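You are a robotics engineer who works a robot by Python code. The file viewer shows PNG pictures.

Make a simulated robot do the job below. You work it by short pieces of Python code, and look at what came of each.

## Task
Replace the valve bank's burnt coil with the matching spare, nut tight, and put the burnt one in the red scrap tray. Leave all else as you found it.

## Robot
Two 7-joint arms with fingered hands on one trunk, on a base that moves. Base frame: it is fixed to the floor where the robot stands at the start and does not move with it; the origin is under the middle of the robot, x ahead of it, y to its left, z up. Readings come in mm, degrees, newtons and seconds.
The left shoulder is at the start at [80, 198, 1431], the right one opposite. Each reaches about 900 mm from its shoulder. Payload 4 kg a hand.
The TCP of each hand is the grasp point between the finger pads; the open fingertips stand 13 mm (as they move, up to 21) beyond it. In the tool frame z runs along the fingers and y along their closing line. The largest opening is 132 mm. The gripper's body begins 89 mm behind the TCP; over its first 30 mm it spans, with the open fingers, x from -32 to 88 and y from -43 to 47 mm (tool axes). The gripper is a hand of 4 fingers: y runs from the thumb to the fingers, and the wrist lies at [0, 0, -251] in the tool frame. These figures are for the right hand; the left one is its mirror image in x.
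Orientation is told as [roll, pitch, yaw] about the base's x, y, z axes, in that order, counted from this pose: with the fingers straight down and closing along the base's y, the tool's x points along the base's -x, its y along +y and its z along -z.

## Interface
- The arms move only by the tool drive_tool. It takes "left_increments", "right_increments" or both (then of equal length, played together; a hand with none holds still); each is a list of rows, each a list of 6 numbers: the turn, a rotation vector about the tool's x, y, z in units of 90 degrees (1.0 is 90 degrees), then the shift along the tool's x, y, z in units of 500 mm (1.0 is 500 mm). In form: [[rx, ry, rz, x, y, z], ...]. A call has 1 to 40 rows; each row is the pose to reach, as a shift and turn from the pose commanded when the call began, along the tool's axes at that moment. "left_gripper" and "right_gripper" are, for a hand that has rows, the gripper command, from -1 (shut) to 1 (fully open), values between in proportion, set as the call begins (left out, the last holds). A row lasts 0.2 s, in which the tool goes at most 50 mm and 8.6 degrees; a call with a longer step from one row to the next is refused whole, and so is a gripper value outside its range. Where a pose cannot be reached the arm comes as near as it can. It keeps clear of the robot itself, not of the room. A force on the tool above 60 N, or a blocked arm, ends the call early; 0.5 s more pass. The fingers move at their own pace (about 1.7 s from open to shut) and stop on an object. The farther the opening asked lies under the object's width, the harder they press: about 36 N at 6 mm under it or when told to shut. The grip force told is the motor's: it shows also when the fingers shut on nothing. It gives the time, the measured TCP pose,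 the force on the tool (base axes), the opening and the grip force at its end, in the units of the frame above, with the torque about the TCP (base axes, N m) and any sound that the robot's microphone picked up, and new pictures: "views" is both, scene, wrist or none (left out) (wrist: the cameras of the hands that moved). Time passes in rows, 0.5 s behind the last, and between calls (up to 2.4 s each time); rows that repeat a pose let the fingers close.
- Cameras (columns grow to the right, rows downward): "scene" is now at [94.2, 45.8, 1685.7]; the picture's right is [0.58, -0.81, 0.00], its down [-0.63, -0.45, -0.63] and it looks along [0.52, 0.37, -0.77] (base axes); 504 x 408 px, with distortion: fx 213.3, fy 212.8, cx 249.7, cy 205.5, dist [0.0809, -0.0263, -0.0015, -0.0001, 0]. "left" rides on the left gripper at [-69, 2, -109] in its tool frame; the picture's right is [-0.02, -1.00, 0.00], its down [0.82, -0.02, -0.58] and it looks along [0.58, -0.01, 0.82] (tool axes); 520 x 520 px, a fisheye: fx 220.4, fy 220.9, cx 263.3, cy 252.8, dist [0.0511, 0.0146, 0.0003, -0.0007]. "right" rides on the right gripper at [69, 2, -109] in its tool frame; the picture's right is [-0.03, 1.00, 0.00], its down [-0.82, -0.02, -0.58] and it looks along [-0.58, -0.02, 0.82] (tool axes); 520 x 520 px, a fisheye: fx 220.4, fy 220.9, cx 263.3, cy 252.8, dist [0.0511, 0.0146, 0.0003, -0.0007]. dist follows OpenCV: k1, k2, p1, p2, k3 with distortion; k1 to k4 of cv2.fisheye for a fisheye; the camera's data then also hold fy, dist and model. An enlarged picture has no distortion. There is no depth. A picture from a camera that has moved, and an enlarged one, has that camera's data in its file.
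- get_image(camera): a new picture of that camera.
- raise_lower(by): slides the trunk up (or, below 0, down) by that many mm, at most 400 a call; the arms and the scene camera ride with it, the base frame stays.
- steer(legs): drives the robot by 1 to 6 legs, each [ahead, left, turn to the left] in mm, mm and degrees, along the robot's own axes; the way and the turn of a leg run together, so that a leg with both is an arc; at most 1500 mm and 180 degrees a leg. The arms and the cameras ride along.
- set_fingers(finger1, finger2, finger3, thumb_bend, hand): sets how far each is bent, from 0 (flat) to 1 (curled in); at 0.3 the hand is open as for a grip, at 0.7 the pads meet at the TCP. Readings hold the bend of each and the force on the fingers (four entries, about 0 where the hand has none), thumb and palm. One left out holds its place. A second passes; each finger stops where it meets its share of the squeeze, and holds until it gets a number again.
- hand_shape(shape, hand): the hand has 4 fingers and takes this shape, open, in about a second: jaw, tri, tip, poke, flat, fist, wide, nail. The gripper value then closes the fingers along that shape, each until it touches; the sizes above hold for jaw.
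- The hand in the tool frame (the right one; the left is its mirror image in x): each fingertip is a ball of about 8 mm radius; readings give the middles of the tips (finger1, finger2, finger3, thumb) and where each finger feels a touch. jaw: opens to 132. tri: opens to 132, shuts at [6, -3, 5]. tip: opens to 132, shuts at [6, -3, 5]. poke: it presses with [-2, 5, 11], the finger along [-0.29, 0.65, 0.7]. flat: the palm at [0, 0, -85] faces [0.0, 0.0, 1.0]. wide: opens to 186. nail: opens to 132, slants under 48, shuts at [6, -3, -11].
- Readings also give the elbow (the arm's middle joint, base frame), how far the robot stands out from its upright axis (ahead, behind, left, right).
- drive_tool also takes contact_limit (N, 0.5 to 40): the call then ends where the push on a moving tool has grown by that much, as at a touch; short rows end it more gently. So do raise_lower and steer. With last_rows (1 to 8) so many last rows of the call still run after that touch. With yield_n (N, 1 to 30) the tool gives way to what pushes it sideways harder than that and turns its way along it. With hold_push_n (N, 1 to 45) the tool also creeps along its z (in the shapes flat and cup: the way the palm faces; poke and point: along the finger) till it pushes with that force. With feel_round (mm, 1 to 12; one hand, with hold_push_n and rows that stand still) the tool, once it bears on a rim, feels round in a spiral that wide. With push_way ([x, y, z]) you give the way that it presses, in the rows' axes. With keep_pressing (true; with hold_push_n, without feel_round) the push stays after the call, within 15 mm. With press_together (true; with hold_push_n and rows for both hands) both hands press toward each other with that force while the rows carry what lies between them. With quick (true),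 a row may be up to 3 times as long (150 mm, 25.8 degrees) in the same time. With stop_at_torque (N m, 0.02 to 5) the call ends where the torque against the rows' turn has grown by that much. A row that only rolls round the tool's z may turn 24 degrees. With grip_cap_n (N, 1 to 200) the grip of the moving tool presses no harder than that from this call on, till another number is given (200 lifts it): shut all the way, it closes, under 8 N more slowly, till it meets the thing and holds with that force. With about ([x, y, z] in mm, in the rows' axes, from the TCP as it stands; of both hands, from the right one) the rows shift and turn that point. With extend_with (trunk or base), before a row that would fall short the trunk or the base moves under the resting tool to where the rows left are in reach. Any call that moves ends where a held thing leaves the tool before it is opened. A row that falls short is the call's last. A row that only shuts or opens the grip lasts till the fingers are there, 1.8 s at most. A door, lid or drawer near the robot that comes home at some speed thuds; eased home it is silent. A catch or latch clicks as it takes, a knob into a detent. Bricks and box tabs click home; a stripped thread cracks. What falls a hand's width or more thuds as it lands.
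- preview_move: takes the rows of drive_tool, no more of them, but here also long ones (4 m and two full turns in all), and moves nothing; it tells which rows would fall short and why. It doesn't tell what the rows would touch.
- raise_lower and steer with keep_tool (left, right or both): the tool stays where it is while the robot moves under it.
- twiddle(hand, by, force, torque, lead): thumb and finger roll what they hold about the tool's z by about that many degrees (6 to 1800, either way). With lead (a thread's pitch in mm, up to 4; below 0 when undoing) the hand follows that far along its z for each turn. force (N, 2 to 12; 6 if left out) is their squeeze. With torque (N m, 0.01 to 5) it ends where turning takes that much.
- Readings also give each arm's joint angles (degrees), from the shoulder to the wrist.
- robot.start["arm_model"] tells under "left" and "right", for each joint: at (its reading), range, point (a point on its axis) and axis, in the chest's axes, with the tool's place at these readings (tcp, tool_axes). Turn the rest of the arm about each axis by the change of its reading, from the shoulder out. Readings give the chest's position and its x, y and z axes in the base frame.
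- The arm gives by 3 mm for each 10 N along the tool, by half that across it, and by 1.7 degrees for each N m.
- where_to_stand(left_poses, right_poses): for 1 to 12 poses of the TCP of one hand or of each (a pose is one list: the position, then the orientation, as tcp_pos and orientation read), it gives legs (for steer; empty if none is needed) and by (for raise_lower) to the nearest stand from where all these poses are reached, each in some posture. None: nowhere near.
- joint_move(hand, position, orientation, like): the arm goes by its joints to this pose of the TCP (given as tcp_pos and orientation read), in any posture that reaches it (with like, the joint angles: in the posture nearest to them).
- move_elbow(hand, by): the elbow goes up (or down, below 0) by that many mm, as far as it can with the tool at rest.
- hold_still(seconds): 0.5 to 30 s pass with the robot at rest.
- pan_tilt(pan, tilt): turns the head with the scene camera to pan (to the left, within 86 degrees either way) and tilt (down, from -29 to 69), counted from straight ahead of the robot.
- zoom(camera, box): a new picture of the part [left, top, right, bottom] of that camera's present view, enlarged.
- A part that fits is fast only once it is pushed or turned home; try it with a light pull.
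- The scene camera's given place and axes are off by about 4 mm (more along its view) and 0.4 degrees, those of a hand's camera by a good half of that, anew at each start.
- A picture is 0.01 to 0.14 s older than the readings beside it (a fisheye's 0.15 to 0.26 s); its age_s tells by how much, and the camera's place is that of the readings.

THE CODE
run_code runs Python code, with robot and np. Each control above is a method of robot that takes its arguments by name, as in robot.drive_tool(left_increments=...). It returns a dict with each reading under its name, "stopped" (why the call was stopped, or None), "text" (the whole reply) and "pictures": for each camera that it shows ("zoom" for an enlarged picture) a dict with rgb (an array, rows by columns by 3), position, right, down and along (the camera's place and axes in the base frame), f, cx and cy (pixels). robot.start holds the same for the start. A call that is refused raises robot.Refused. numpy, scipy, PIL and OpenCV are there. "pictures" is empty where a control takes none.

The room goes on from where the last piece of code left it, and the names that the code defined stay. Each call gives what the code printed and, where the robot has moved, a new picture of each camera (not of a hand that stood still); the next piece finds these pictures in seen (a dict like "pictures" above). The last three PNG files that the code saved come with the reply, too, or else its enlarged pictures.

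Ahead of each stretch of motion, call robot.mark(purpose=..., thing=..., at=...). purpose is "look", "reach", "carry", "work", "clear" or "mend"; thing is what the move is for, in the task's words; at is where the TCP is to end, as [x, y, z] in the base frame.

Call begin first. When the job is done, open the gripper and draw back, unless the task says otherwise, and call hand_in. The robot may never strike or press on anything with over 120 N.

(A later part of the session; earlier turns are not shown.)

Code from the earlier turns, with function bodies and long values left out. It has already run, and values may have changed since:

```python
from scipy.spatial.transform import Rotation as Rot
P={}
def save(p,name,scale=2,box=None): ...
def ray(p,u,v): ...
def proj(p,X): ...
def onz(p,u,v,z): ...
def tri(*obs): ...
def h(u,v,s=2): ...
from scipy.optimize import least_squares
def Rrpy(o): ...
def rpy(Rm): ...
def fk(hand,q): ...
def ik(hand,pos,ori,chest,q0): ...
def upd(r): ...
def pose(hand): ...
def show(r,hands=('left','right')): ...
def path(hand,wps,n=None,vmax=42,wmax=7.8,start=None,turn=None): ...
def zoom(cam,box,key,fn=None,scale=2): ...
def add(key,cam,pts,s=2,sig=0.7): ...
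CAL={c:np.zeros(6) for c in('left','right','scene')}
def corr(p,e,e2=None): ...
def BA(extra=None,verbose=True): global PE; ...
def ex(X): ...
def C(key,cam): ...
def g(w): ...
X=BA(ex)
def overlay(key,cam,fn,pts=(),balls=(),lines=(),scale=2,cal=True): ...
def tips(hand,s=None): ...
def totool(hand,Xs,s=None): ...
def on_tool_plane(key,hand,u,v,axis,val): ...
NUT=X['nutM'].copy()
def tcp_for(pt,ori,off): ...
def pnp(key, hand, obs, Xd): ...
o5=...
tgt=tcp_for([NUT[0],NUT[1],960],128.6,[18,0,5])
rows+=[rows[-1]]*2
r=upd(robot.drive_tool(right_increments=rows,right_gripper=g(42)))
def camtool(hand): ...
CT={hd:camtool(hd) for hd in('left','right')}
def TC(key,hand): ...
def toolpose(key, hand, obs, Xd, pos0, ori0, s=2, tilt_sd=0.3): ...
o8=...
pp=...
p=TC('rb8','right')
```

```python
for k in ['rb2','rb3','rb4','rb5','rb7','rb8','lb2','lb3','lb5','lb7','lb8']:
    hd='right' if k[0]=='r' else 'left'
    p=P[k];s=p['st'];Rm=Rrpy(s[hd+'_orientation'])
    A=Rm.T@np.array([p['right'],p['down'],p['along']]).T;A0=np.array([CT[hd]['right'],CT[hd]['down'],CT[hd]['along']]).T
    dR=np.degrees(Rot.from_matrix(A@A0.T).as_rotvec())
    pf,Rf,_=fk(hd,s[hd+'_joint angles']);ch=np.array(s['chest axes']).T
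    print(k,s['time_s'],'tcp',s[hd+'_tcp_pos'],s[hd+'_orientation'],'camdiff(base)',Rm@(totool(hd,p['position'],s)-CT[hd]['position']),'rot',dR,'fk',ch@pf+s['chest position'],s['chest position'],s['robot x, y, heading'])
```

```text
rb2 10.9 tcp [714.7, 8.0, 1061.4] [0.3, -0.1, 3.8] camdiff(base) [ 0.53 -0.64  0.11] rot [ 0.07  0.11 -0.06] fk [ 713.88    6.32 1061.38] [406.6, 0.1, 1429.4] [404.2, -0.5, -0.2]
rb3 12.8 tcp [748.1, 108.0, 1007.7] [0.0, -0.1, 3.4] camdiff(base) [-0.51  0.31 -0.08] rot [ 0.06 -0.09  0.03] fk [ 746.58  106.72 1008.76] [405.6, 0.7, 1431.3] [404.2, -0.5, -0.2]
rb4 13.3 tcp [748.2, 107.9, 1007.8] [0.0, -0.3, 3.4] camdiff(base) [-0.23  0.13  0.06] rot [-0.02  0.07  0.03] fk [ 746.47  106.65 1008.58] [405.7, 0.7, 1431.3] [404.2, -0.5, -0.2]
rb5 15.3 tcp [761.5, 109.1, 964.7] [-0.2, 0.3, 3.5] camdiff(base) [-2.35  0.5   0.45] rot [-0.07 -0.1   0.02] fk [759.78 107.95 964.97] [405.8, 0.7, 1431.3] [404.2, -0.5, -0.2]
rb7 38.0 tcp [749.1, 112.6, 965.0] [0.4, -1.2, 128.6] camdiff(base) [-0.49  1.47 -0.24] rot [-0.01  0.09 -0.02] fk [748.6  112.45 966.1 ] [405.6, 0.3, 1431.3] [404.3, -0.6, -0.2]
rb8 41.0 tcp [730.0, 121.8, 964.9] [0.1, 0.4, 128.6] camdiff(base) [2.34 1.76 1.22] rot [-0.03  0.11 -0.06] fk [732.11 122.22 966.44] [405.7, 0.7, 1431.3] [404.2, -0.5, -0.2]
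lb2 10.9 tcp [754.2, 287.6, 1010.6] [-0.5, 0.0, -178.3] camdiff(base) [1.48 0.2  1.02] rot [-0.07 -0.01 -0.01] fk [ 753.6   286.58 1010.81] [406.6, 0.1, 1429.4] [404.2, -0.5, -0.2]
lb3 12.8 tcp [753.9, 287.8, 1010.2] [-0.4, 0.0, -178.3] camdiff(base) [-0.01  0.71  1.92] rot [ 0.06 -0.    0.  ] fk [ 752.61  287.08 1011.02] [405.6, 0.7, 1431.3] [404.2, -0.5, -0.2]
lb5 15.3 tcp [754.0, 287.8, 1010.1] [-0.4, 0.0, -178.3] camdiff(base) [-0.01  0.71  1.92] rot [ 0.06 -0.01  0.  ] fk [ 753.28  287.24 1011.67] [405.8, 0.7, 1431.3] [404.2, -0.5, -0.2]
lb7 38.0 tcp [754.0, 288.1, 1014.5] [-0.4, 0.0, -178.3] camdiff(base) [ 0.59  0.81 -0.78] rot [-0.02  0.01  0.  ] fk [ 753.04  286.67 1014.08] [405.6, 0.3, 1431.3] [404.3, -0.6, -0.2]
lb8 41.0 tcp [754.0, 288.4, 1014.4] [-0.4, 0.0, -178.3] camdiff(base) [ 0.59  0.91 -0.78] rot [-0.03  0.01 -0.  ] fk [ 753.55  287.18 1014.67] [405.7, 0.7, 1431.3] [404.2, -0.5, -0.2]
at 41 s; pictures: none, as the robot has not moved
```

```python
CMD={}
CMD['right']=(pp.copy(),Rm.copy()) if False else toolpose('rb8','right',o8,X,P['rb8']['st']['right_tcp_pos'],[0,0,128.6])[:2]
def apply(hand,rows,about=None):
    p0,Rm0=CMD[hand];x=np.array(rows[-1]);Rn=Rm0@Rot.from_rotvec(np.radians(x[:3]*90)).as_matrix()
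    a=np.zeros(3) if about is None else np.array(about,float)
    CMD[hand]=(p0+Rm0@(a+x[3:]*500)-Rn@a,Rn)
def drive(hand,rows,grip=None,quiet=False,**kw):
    if grip is not None: kw[hand+'_gripper']=grip
    r=upd(robot.drive_tool(**{hand+'_increments':rows},**kw))
    apply(hand,rows,kw.get('about'))
    if not quiet: show(r,[hand]);print('  cmd',CMD[hand][0],rpy(CMD[hand][1]))
    return r
def rowto(hand,pos,ori):
    p0,Rm0=CMD[hand];o=[0,0,ori] if np.isscalar(ori) else ori
    return list(map(float,np.r_[np.degrees(Rot.from_matrix(Rm0.T@Rrpy(o)).as_rotvec())/90,Rm0.T@(np.array(pos)-p0)/500]))
PIN=[18,0,5]
tgt=tcp_for([NUT[0],NUT[1],960],128.7,PIN)
robot.mark(purpose='reach',thing="nut of the burnt coil",at=tgt.tolist())
r=drive('right',[rowto('right',tgt,128.7)]*6,grip=-1,grip_cap_n=20)
zoom('right',[180,130,350,300],'rb9','a.png');
print(robot.preview_move(right_increments=[[0,0,-i*20/90,0,0,0] for i in range(1,8)])['text'])
```

```text
t 42.6 stopped: None
  right [729.3, 122.6, 966.7] [0.1, 0.4, 128.6] F [0.3, -0.3, 0.2] M [0.02, 0.01, 0.01] w 12.6 g 0.8
    tips [[17.9, 17.8, 5.5], [-17.6, 5.9, 5.6], [-18.7, -9.3, 4.7], [17.3, -19.6, 6.1]] ff [0.6, 0.0, 0.1, 0.0, 0.5, 0.1] q [-53.0, -18.6, 68.4, 52.0, 134.2, 127.5, -31.4]
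  | left_mean force: [0.09, 0.05, 0.08]
  | right_mean force: [0.27, -0.1, 0.28]
  | right_touch: [[16.8, 12.8, 4.9], -, -, [19.0, -11.3, 6.2]]
  | right joints allow a turn about the tool's z of: [220.0, -150.0]
  cmd [732.62 121.91 965.  ] [  0.    0.  128.7]
every row is in reach
right fingertips at the last pose, as now bent (base frame): [[749.0, 140.0, 961.0], [735.0, 104.0, 960.0], [720.0, 104.0, 961.0], [711.0, 141.0, 960.0]]
at 43 s; pictures: scene, right, a.png
```

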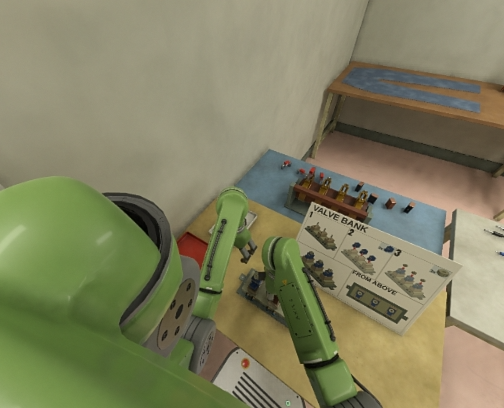

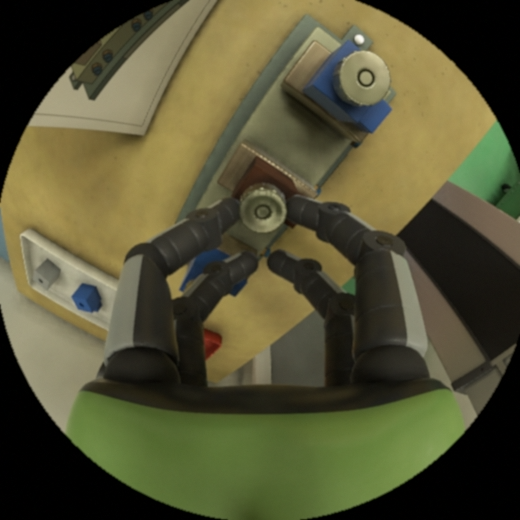

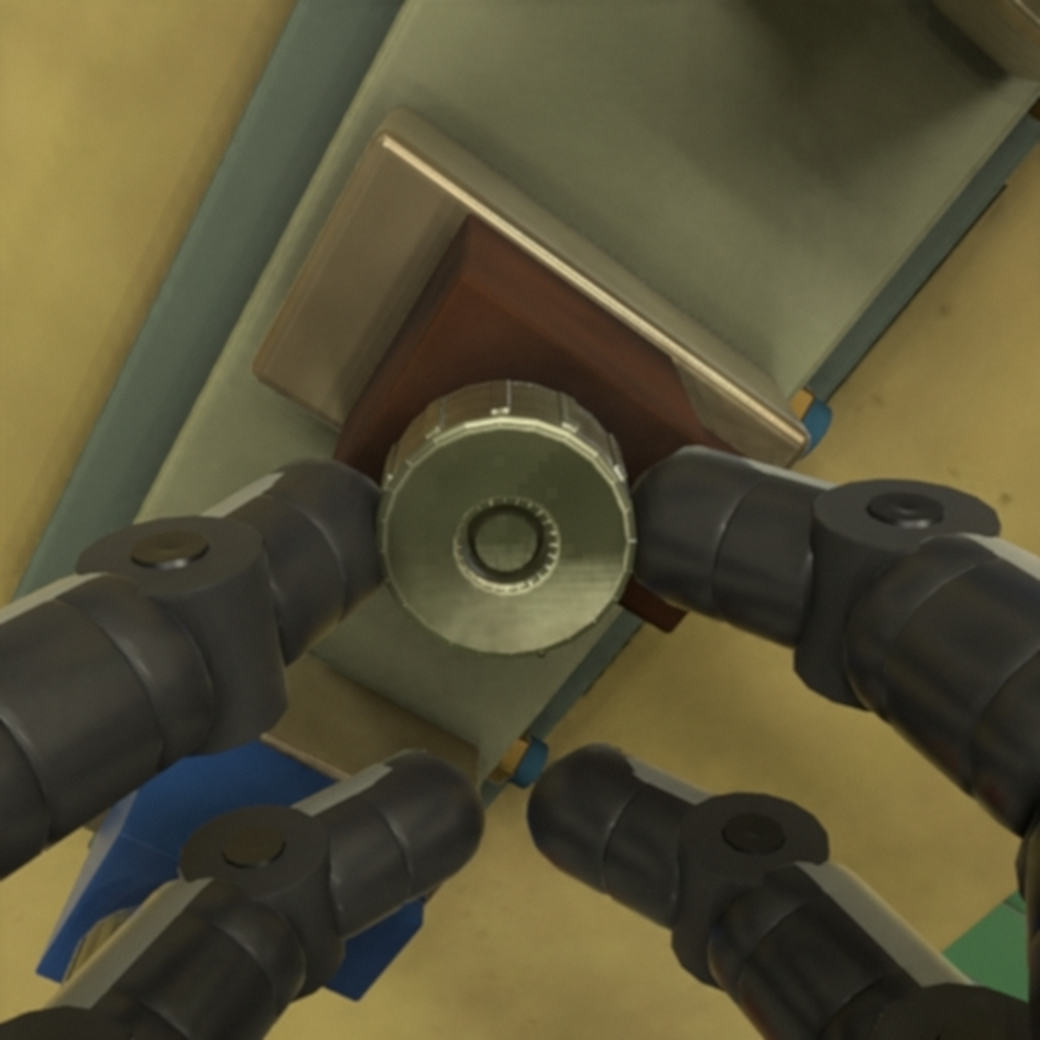

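```python
robot.mark(purpose='work',thing="nut of the burnt coil",at=tcp_for([NUT[0],NUT[1],960],150,PIN).tolist())
rows=[[0.]*6]*4+[[0,0,-a/90,0,0,0] for a in (4,10,17,24)]
r=drive('right',rows,about=PIN)
zoom('right',[180,130,350,300],'rb10','a.png');
```

```text
t 44.7 stopped: None
  right [724.6, 116.0, 965.9] [0.1, 0.1, 152.5] F [-0.2, -2.0, 1.2] M [0.01, 0.01, -0.04] w 11.3 g 20.5
    tips [[18.4, 16.6, 4.6], [-18.4, 2.5, 4.7], [-18.1, -6.6, 4.8], [18.9, -17.2, 4.8]] ff [19.1, 0.0, 0.0, 0.1, 18.3, 0.0] q [-52.9, -22.0, 72.2, 50.7, 135.4, 125.7, -54.3]
  | right_touch: [[17.9, 12.0, 5.0], -, -, [18.8, -12.2, 5.0]]
  | right joints allow a turn about the tool's z of: [240.0, -120.0]
  cmd [727.88 116.12 965.  ] [  0.    0.  152.7]
at 45 s; pictures: scene, right, a.png
```

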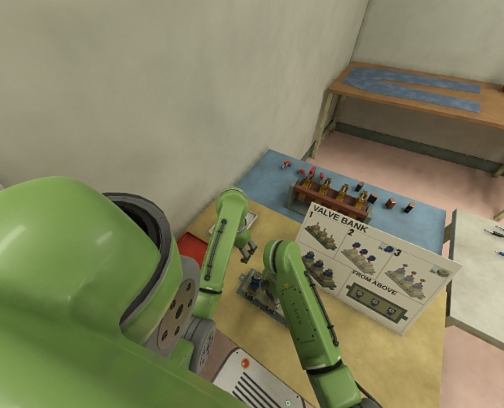

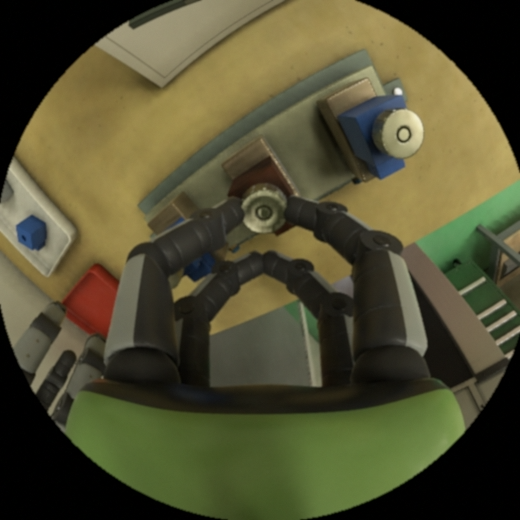

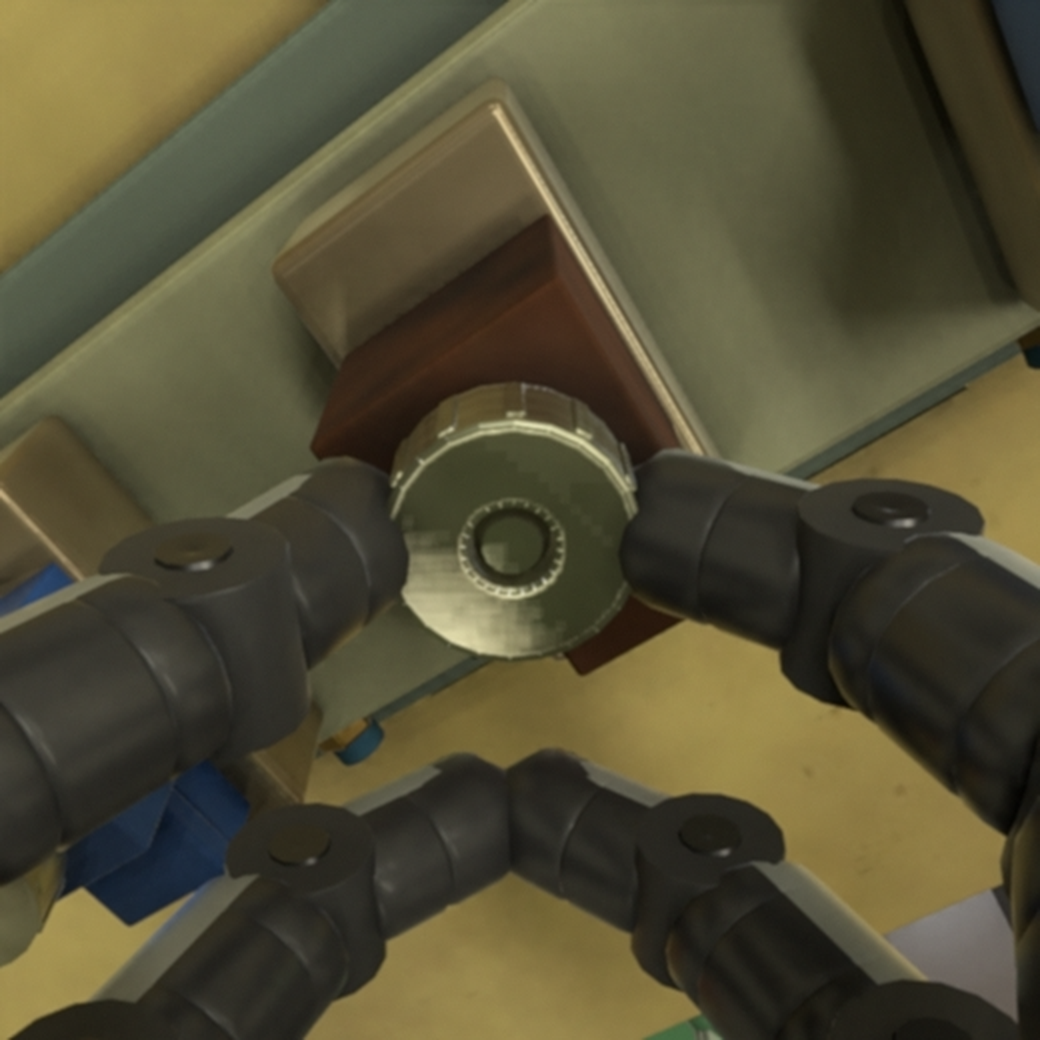

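```python
def rollrows(deg,dz=0.,step=22.5):
    n=int(np.ceil(abs(deg)/step))
    while True:
        v=np.minimum(1,np.minimum(np.arange(1,n+1)/2.,np.arange(n,0,-1)/2.))
        if abs(deg)*v.max()/v.sum()<=step: break
        n+=1
    u=np.cumsum(v)/v.sum()
    return [[0.,0.,float(deg*a/90),0.,0.,float(dz*a/500)] for a in u]
robot.mark(purpose='work',thing="nut of the burnt coil",at=tcp_for([NUT[0],NUT[1],960.5],258,PIN).tolist())
try:
    r=drive('right',rollrows(-105,-0.5),about=PIN)
except robot.Refused as e:
    print('refused',e)
zoom('right',[180,130,350,300],'rb11','a.png');zoom('left',[40,165,100,225],'lb11','b.png');
```

```text
refused row 1 steps farther than a row can; nothing moved
at 45 s; pictures: scene, a.png, b.png
```

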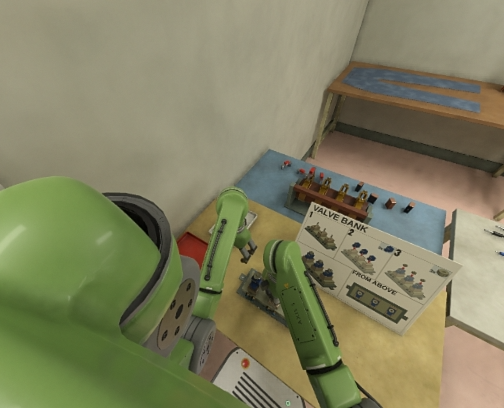

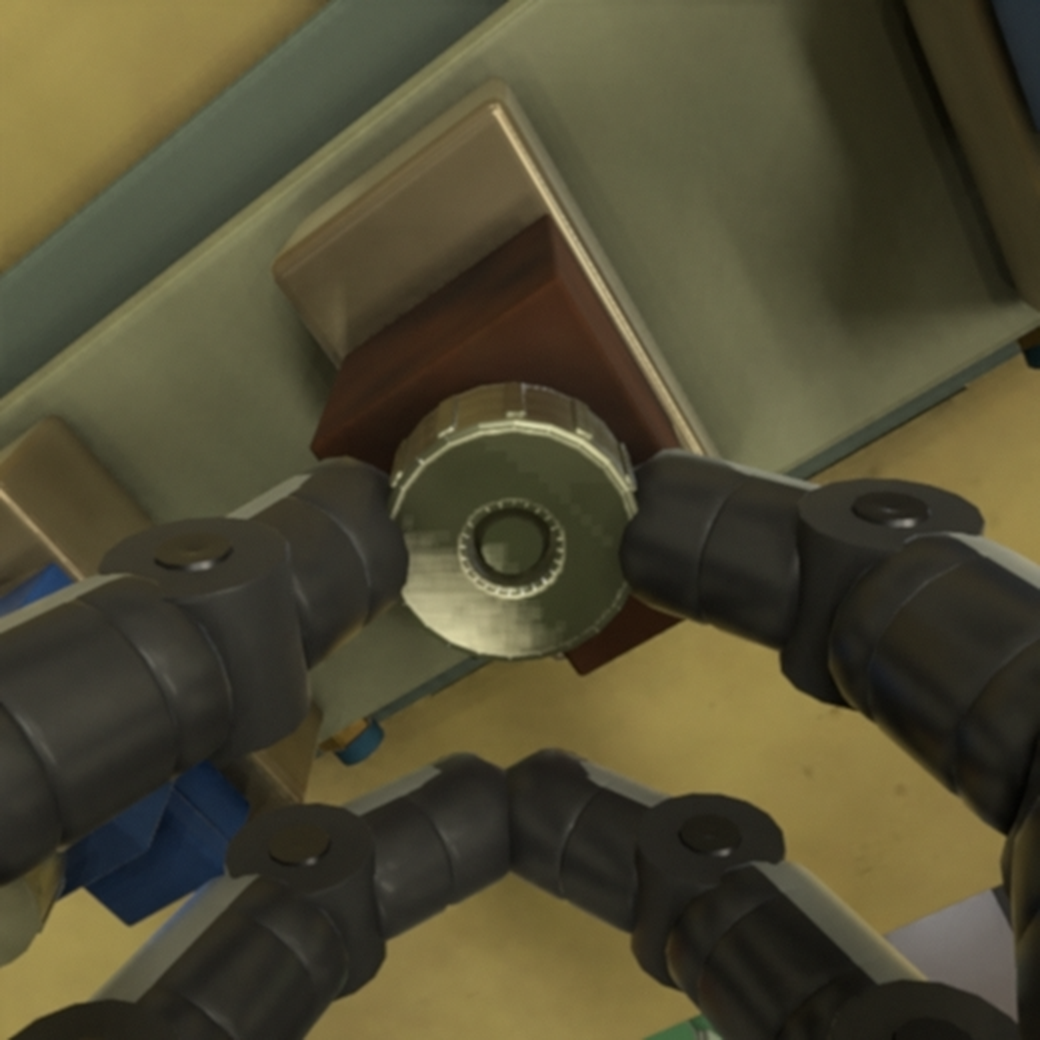

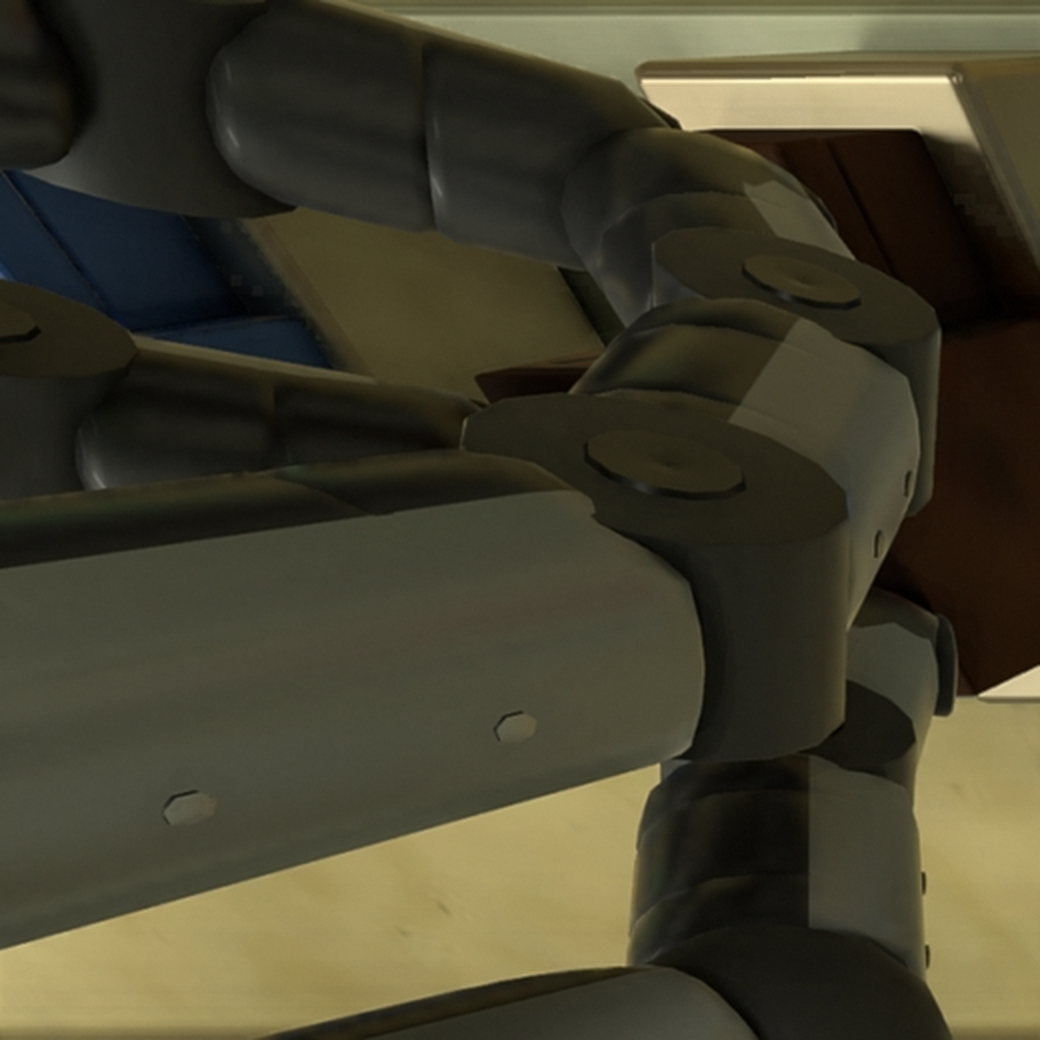

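```python
r=drive('right',rollrows(-105,-0.5,8.5),about=PIN)
zoom('right',[180,130,350,300],'rb11','a.png');zoom('left',[40,165,100,225],'lb11','b.png');
```

```text
t 47.8 stopped: None
  right [736.8, 88.6, 966.4] [0.2, -0.3, -102.4] F [1.0, -1.9, -0.9] M [-0.04, 0.03, -0.04] w 11.4 g 19.8
    tips [[18.4, 16.6, 4.6], [-18.4, 2.5, 4.7], [-18.1, -6.6, 4.8], [18.1, -16.1, 5.4]] ff [19.8, 0.1, 0.1, 0.0, 18.6, 0.1] q [-49.1, -29.9, 86.4, 39.4, 139.7, 118.3, -158.6]
  | right_touch: [[18.0, 12.0, 5.0], -, -, [18.8, -12.0, 4.2]]
  | right joints allow a turn about the tool's z of: [360.0, -10.0]
  cmd [740.04  90.27 965.5 ] [   0.     0.  -102.3]
at 48 s; pictures: scene, right, a.png, b.png
```

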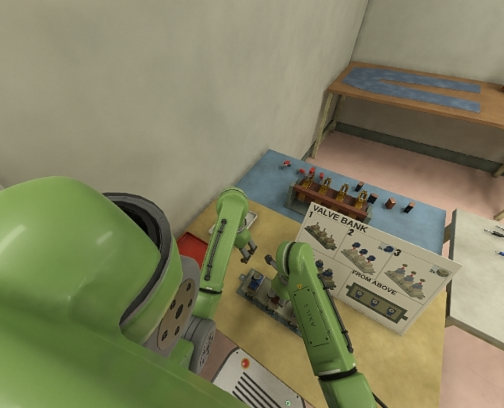

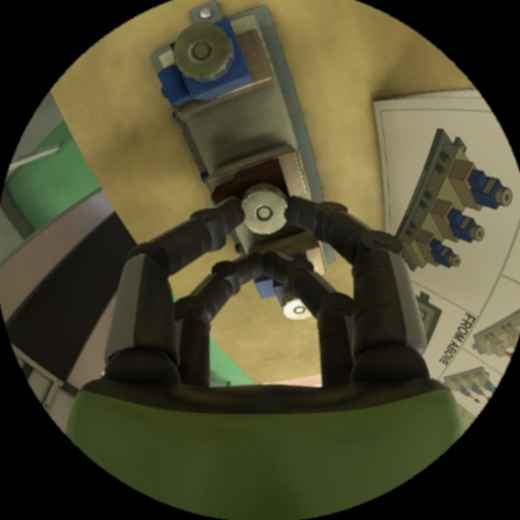

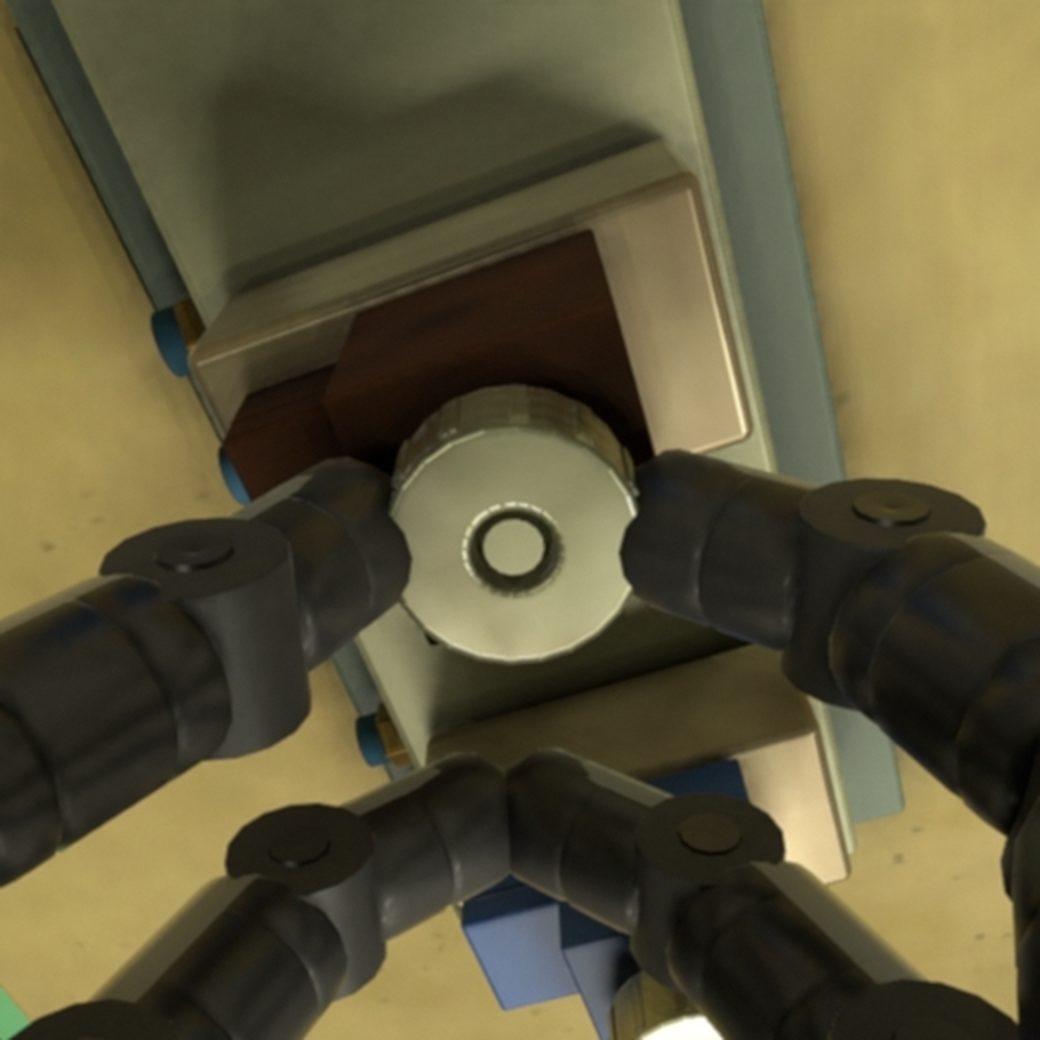

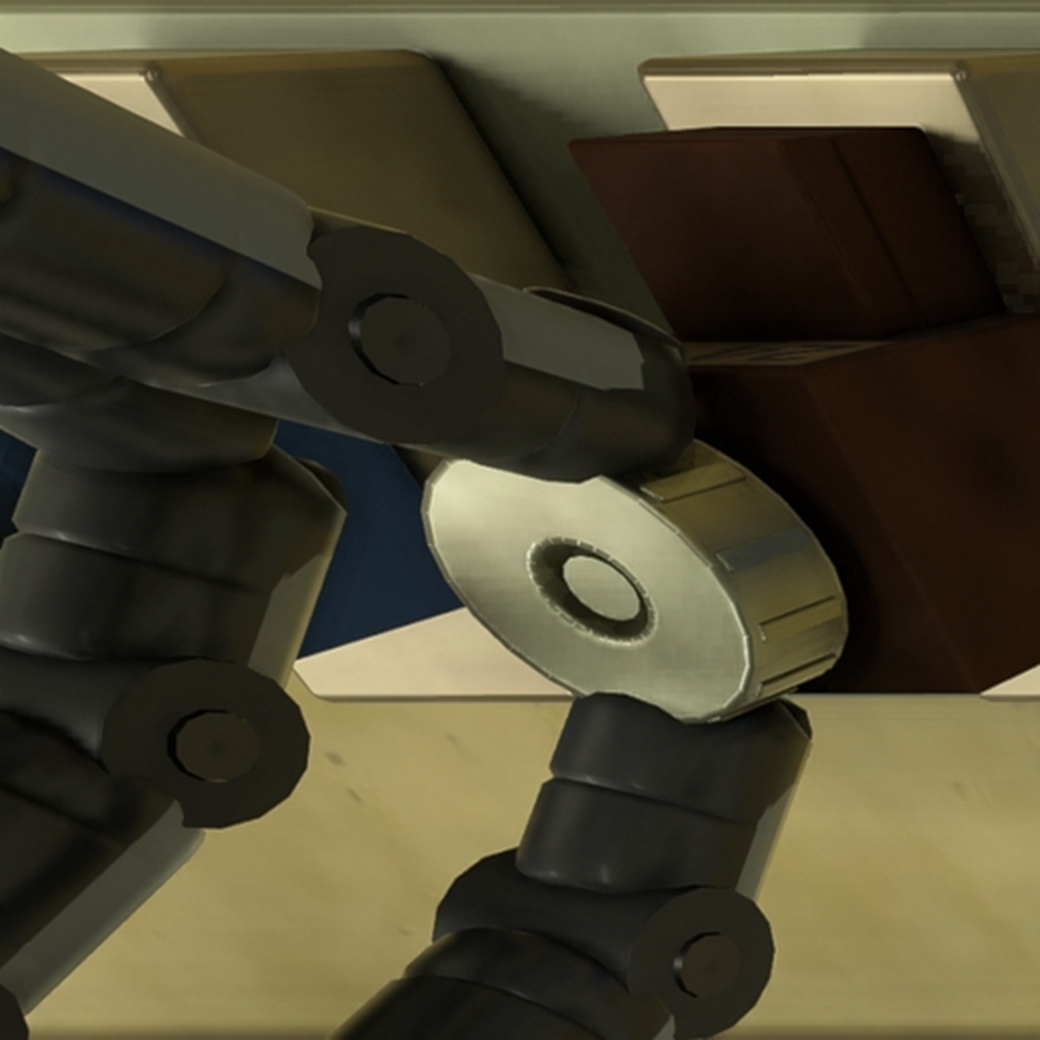

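```python
def nutmark(purpose,deg,thing="nut of the burnt coil",dz=0):
    p0,Rm0=CMD['right'];c=p0+Rm0@np.array(PIN)
    robot.mark(purpose=purpose,thing=thing,at=(tcp_for(c,rpy(Rm0)[2]-deg,PIN)+[0,0,-dz]).tolist())
def rewind(deg,dz=0.,thing="nut of the burnt coil"):
    nutmark('work',deg,thing,dz)
    return drive('right',[[0.]*6]*4+rollrows(deg,dz,17),grip=g(38),about=PIN,quick=True)
r=rewind(330)
zoom('right',[180,130,350,300],'rb12','a.png');
```

```text
t 54.2 stopped: None
  right [746.0, 92.3, 968.0] [0.1, -0.3, -72.6] F [-0.2, 0.1, -0.8] M [0.0, -0.01, 0.01] w 38.2 g 0.0
    tips [[17.7, 27.4, 4.6], [-17.9, 27.4, 5.7], [-18.5, -26.7, 5.1], [17.8, -26.8, 4.9]] ff [0.1, 0.0, 0.0, 0.1, 0.0, 0.0] q [-48.3, -5.8, 33.9, 84.5, 119.9, 147.5, 150.7]
  | right joints allow a turn about the tool's z of: [30.0, -340.0]
  cmd [749.35  90.71 965.5 ] [  0.    0.  -72.3]
at 54 s; pictures: scene, right, a.png
```

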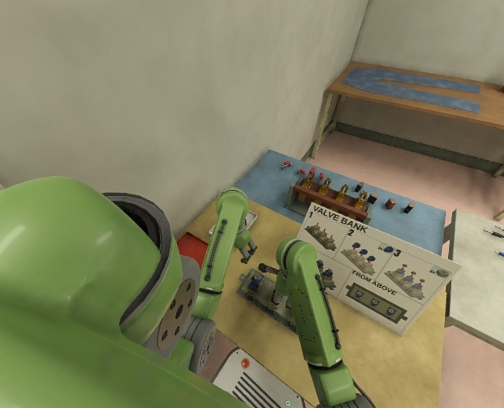

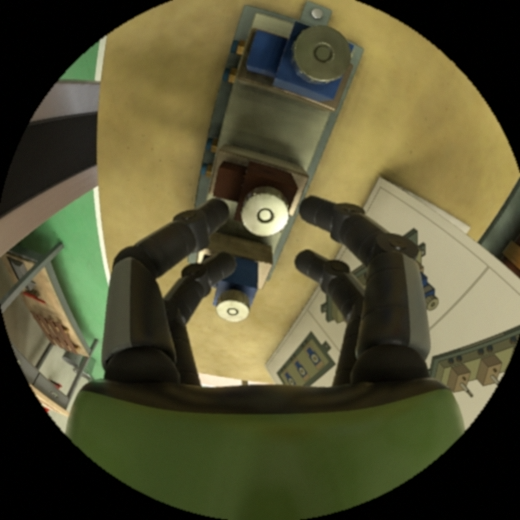

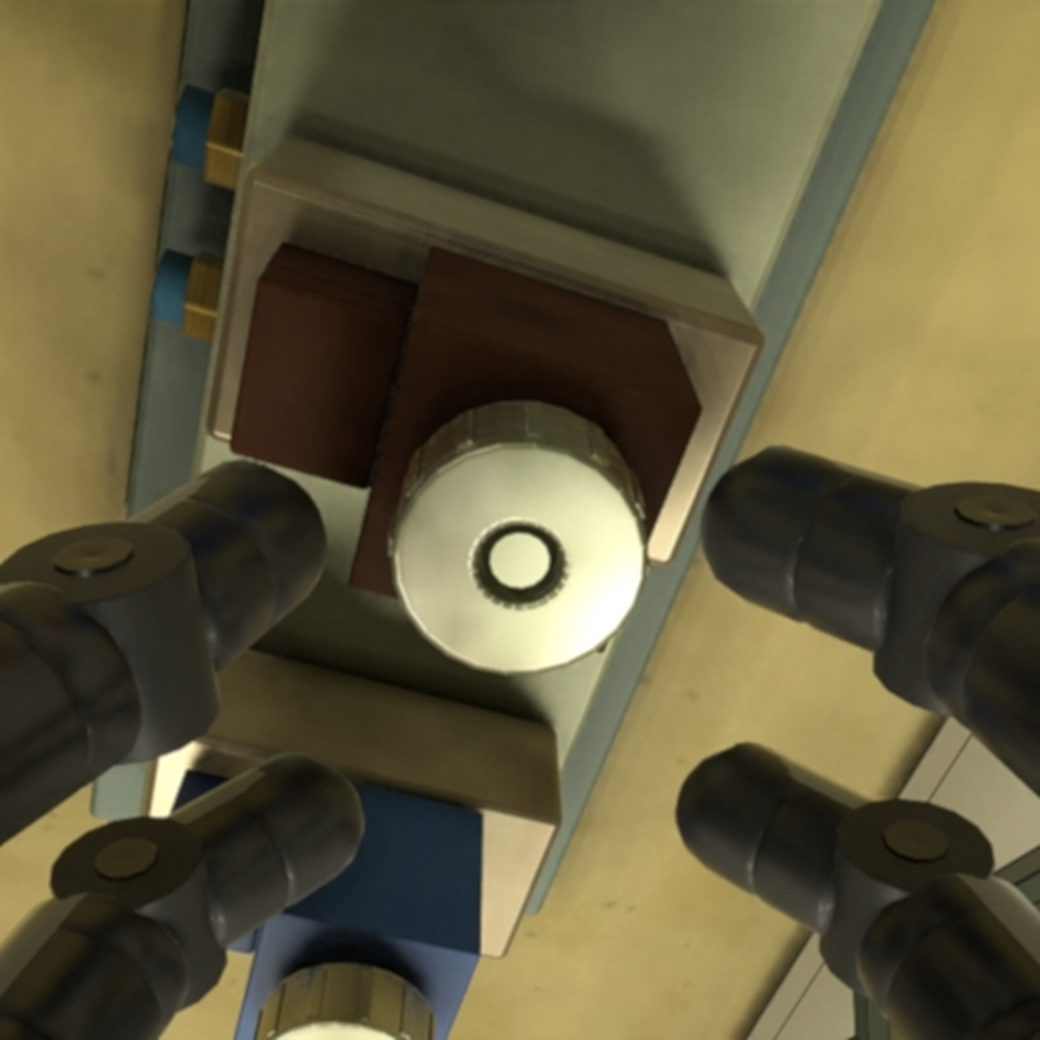

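```python
def fitcircle(key,hand,pts,rad,c0=(18,0,0),s=2):
    p=TC(key,hand);rs=[ray(p,*h(u,v,s)) for u,v in pts]
    def f(c): return [np.linalg.norm((o+d*(c[2]-o[2])/d[2]-c)[:2])-rad for o,d in rs]
    return least_squares(f,np.array(c0,float)).x
print('rb5',fitcircle('rb5','right',[(384,548),(640,543),(510,432),(512,666)],12.9))
print('rb11',fitcircle('rb11','right',[(513,428),(515,661),(420,465),(605,460),(432,633),(598,630)],12.9))
print('rb12',fitcircle('rb12','right',[(396,560),(645,556),(518,447),(521,672)],12.9))
o12=dict(nutM=(519,560),TFR=(352,586),TBL=(702,408),BFL=(432,247),BBL=(668,320),kFL=(252,180),kBL=(757,342),kBR=(658,561),kFR=(214,435),CFR=(231,450),CFL=(262,283))
pp,Rm,res=toolpose('rb12','right',o12,X,CMD['right'][0],[0,0,-72.3]);print(pp,rpy(Rm),res,(NUT-pp)@Rm)
```

```text
rb5 [16.83 -0.14  0.57]
rb11 [16.92  0.07  1.62]
rb12 [14.34  0.67  3.39]
[749.25  93.12 967.73] [  0.47  -0.47 -68.09] 3.9599597436067597 [15.7   0.5   1.94]
at 54 s; pictures: none, as the robot has not moved
```

```python
nutmark('work',0)
r=drive('right',[[0,0,0,0,0,1/500]]*7,grip=-1,grip_cap_n=15)
zoom('right',[180,130,350,300],'rb13','a.png');
```

```text
t 56.1 stopped: None
  right [744.8, 92.0, 966.0] [0.2, -0.3, -72.3] F [-0.6, 1.0, 0.8] M [-0.02, -0.01, 0.0] w 12.9 g 8.5
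    tips [[18.2, 18.5, 4.3], [-18.4, 6.6, 4.5], [-17.9, -4.1, 4.7], [17.9, -18.0, 5.6]] ff [6.2, 0.0, 0.0, 0.1, 6.1, 0.1] q [-48.3, -5.7, 33.7, 84.5, 120.1, 147.3, 150.7]
  | left_mean force: [-0.08, 0.21, 0.08]
  | right_mean force: [-0.08, 0.57, 0.09]
  | right_touch: [[16.7, 14.7, 4.8], -, -, [16.2, -12.5, 4.8]]
  | right joints allow a turn about the tool's z of: [30.0, -340.0]
  cmd [749.35  90.71 964.5 ] [  0.    0.  -72.3]
at 56 s; pictures: scene, right, a.png
```

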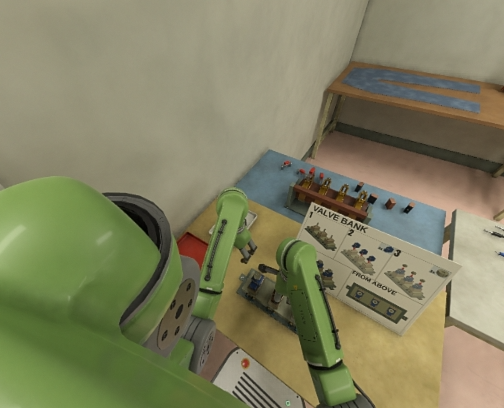

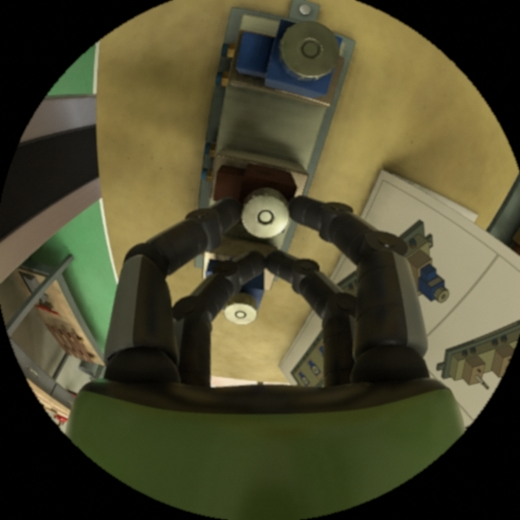

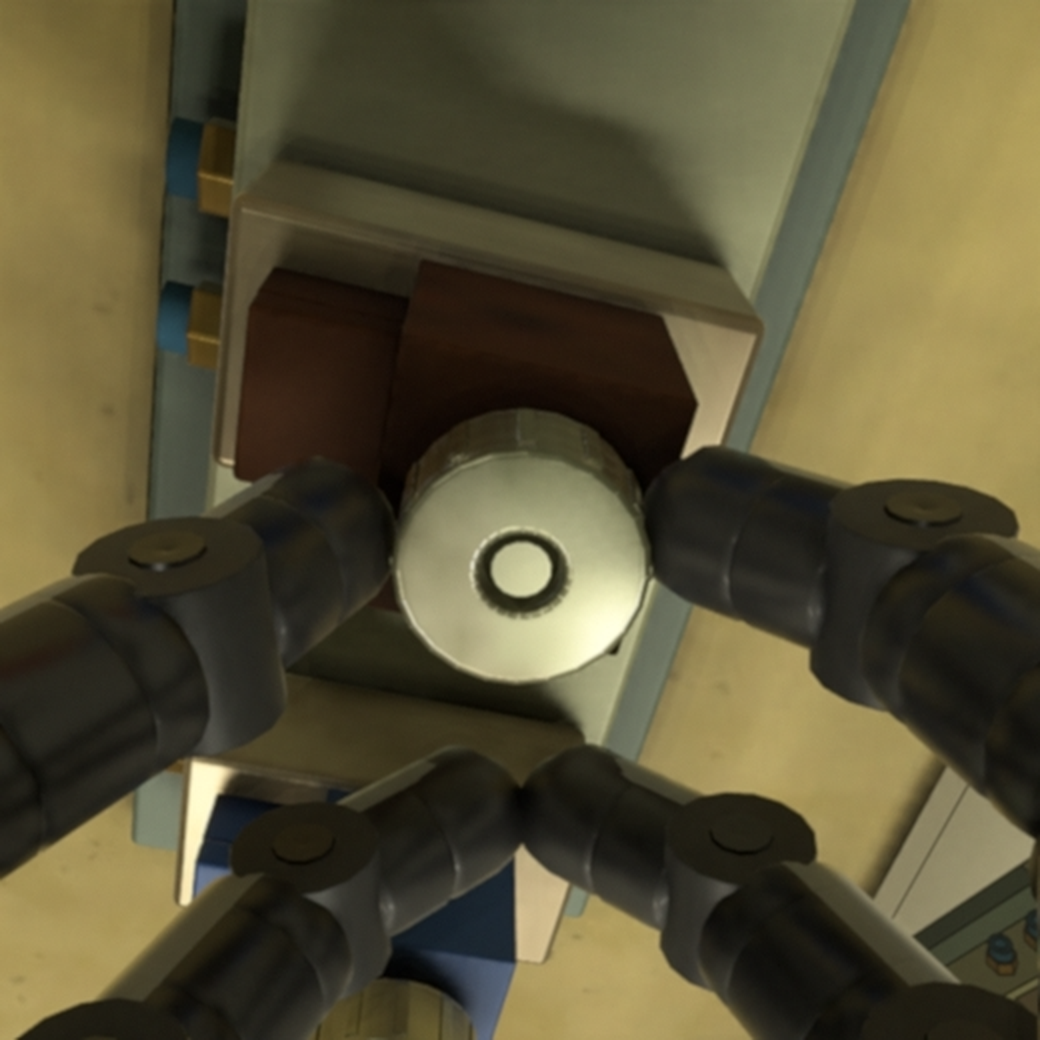

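```python
nutmark('work',-330,dz=-1.4)
rows=rollrows(-330,-1.4,8.55);print(len(rows))
r=drive('right',rows,about=[17,0,5])
zoom('right',[180,130,350,300],'rb14','a.png');zoom('left',[40,165,100,225],'lb14','b.png');
```

```text
40
t 64.7 stopped: None
  right [737.9, 91.8, 966.4] [0.5, -0.3, -102.1] F [1.4, 3.8, -0.6] M [-0.04, -0.01, -0.03] w 12.1 g 14.8
    tips [[18.1, 18.1, 5.1], [-17.3, 5.1, 4.5], [-17.5, -4.9, 3.9], [18.8, -15.9, 5.6]] ff [13.3, 0.1, 0.0, 0.0, 12.8, 0.0] q [-49.4, -28.5, 83.2, 42.5, 138.8, 119.7, -159.5]
  | right_touch: [[17.4, 13.5, 4.8], -, -, [16.1, -12.1, 4.7]]
  | right joints allow a turn about the tool's z of: [360.0, -10.0]
  cmd [740.56  90.3  965.9 ] [   0.     0.  -102.3]
at 65 s; pictures: scene, right, a.png, b.png
```

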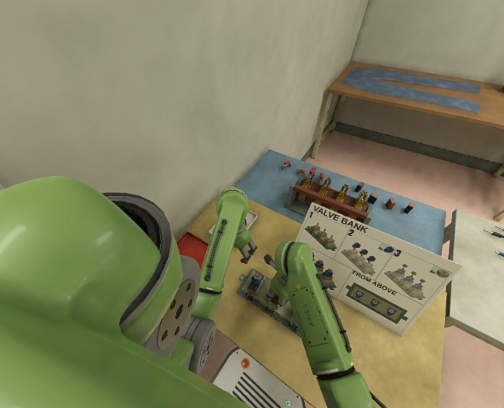

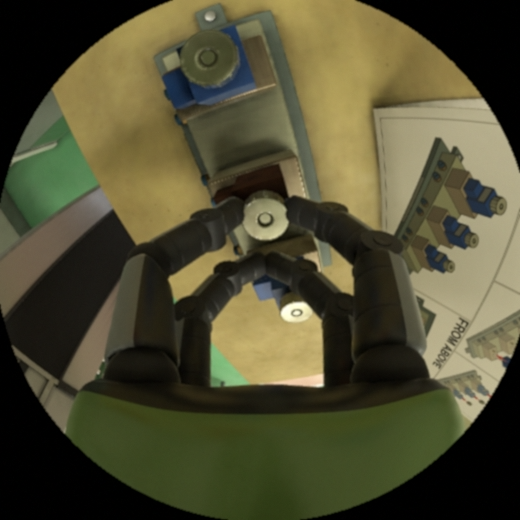

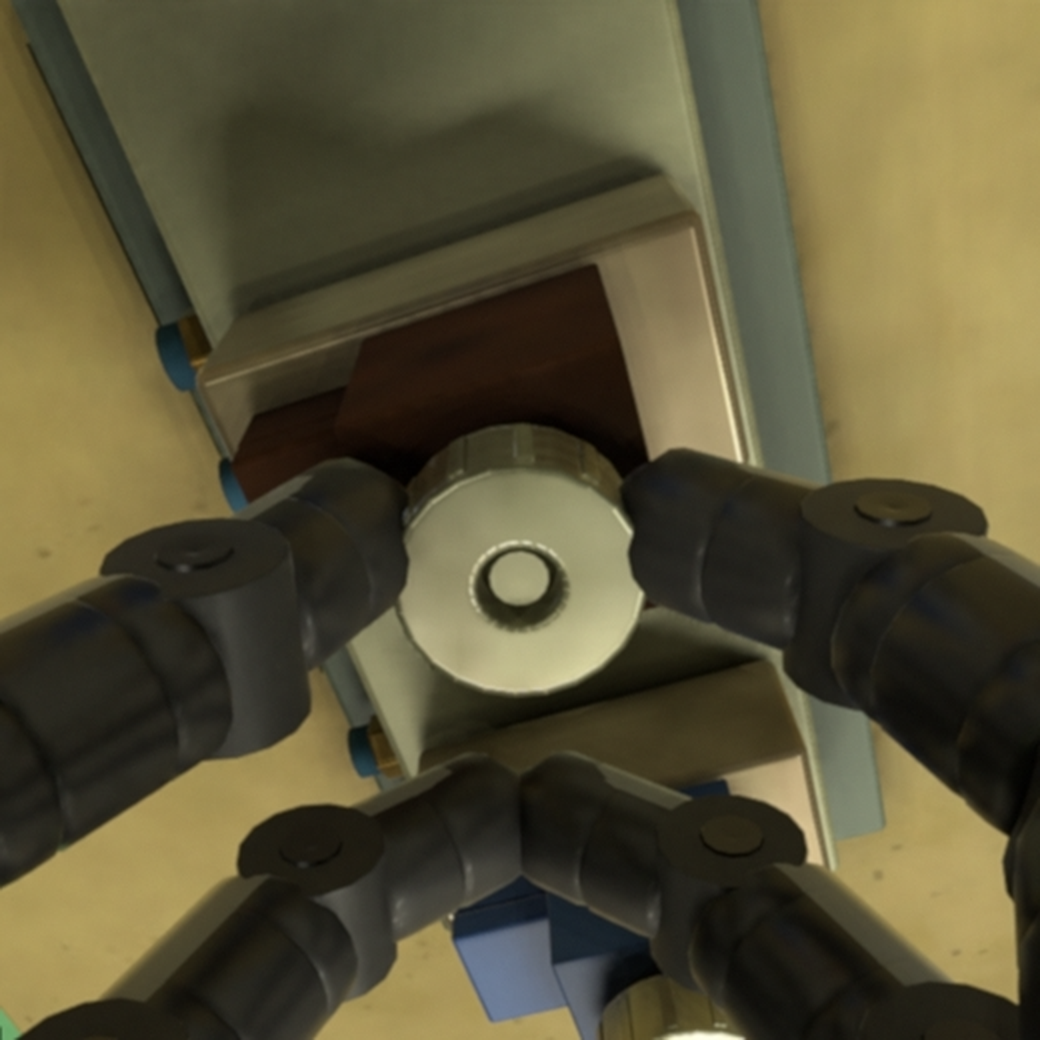

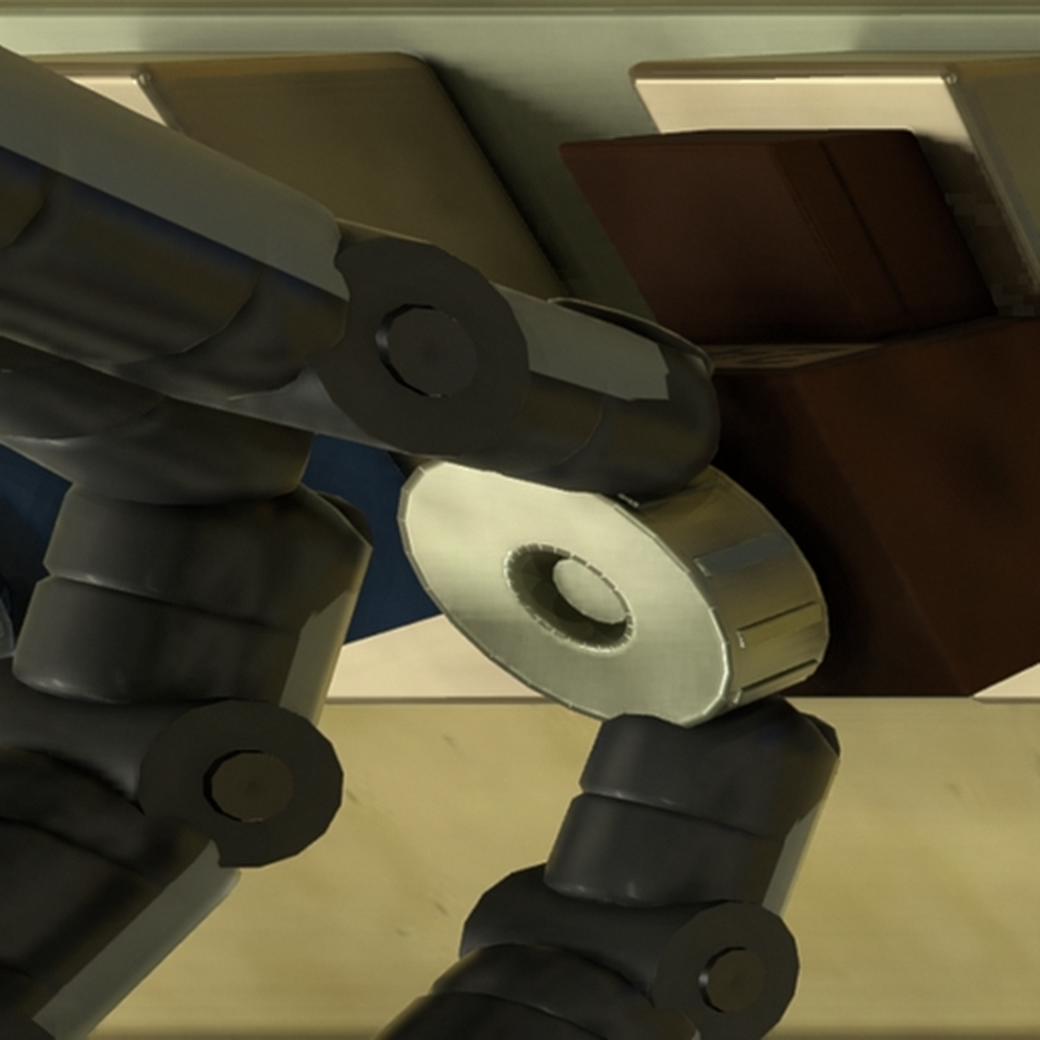

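```python
p=C('lb14','left');u0=(proj(p,NUT)[0]+.5)*2-.5;u1=(proj(p,NUT+[0,0,1])[0]+.5)*2-.5;print('px per mm',u1-u0)
def shiftrows(rows,hand,d):
    # add a base-frame shift d, spread like the rows' turn
    dt=CMD[hand][1].T@np.array(d,float)/500;tot=rows[-1][2]
    return [list(map(float,np.r_[x[:3],np.array(x[3:])+dt*x[2]/tot])) for x in rows]
def center(): return CMD['right'][0]+CMD['right'][1]@np.array(PIN)
def rewind(deg,c,thing="nut of the burnt coil"):
    robot.mark(purpose='work',thing=thing,at=tcp_for(c,rpy(CMD['right'][1])[2]-deg,PIN).tolist())
    rows=[[0.]*6]*4+shiftrows(rollrows(deg,0,17),'right',np.array(c)-center())
    return drive('right',rows,grip=g(38),about=PIN,quick=True,quiet=True)
def pinch(cap=15): 
    r=drive('right',[[0.]*6]*7,grip=-1,grip_cap_n=cap,quiet=True)
    print('pinch',r['right_tcp_pos'],r['right_wrist_force'],r['right_finger forces'],r.get('right_touch'),r['stopped']);return r
print(center())
c=np.array([744.9,105.6,961.2])
r=rewind(330,c);r=pinch()
zoom('right',[180,130,350,300],'rb15','a.png');
```

```text
px per mm [-9.85  3.25]
[744.39 107.88 960.9 ]
pinch [746.4, 88.4, 966.9] [0.5, 0.2, 0.4] [13.8, 0.0, 0.0, 0.0, 13.0, 0.1] [[19.7, 12.5, 5.4], None, None, [17.3, -11.7, 4.8]] None
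at 74 s; pictures: scene, right, left, a.png
```

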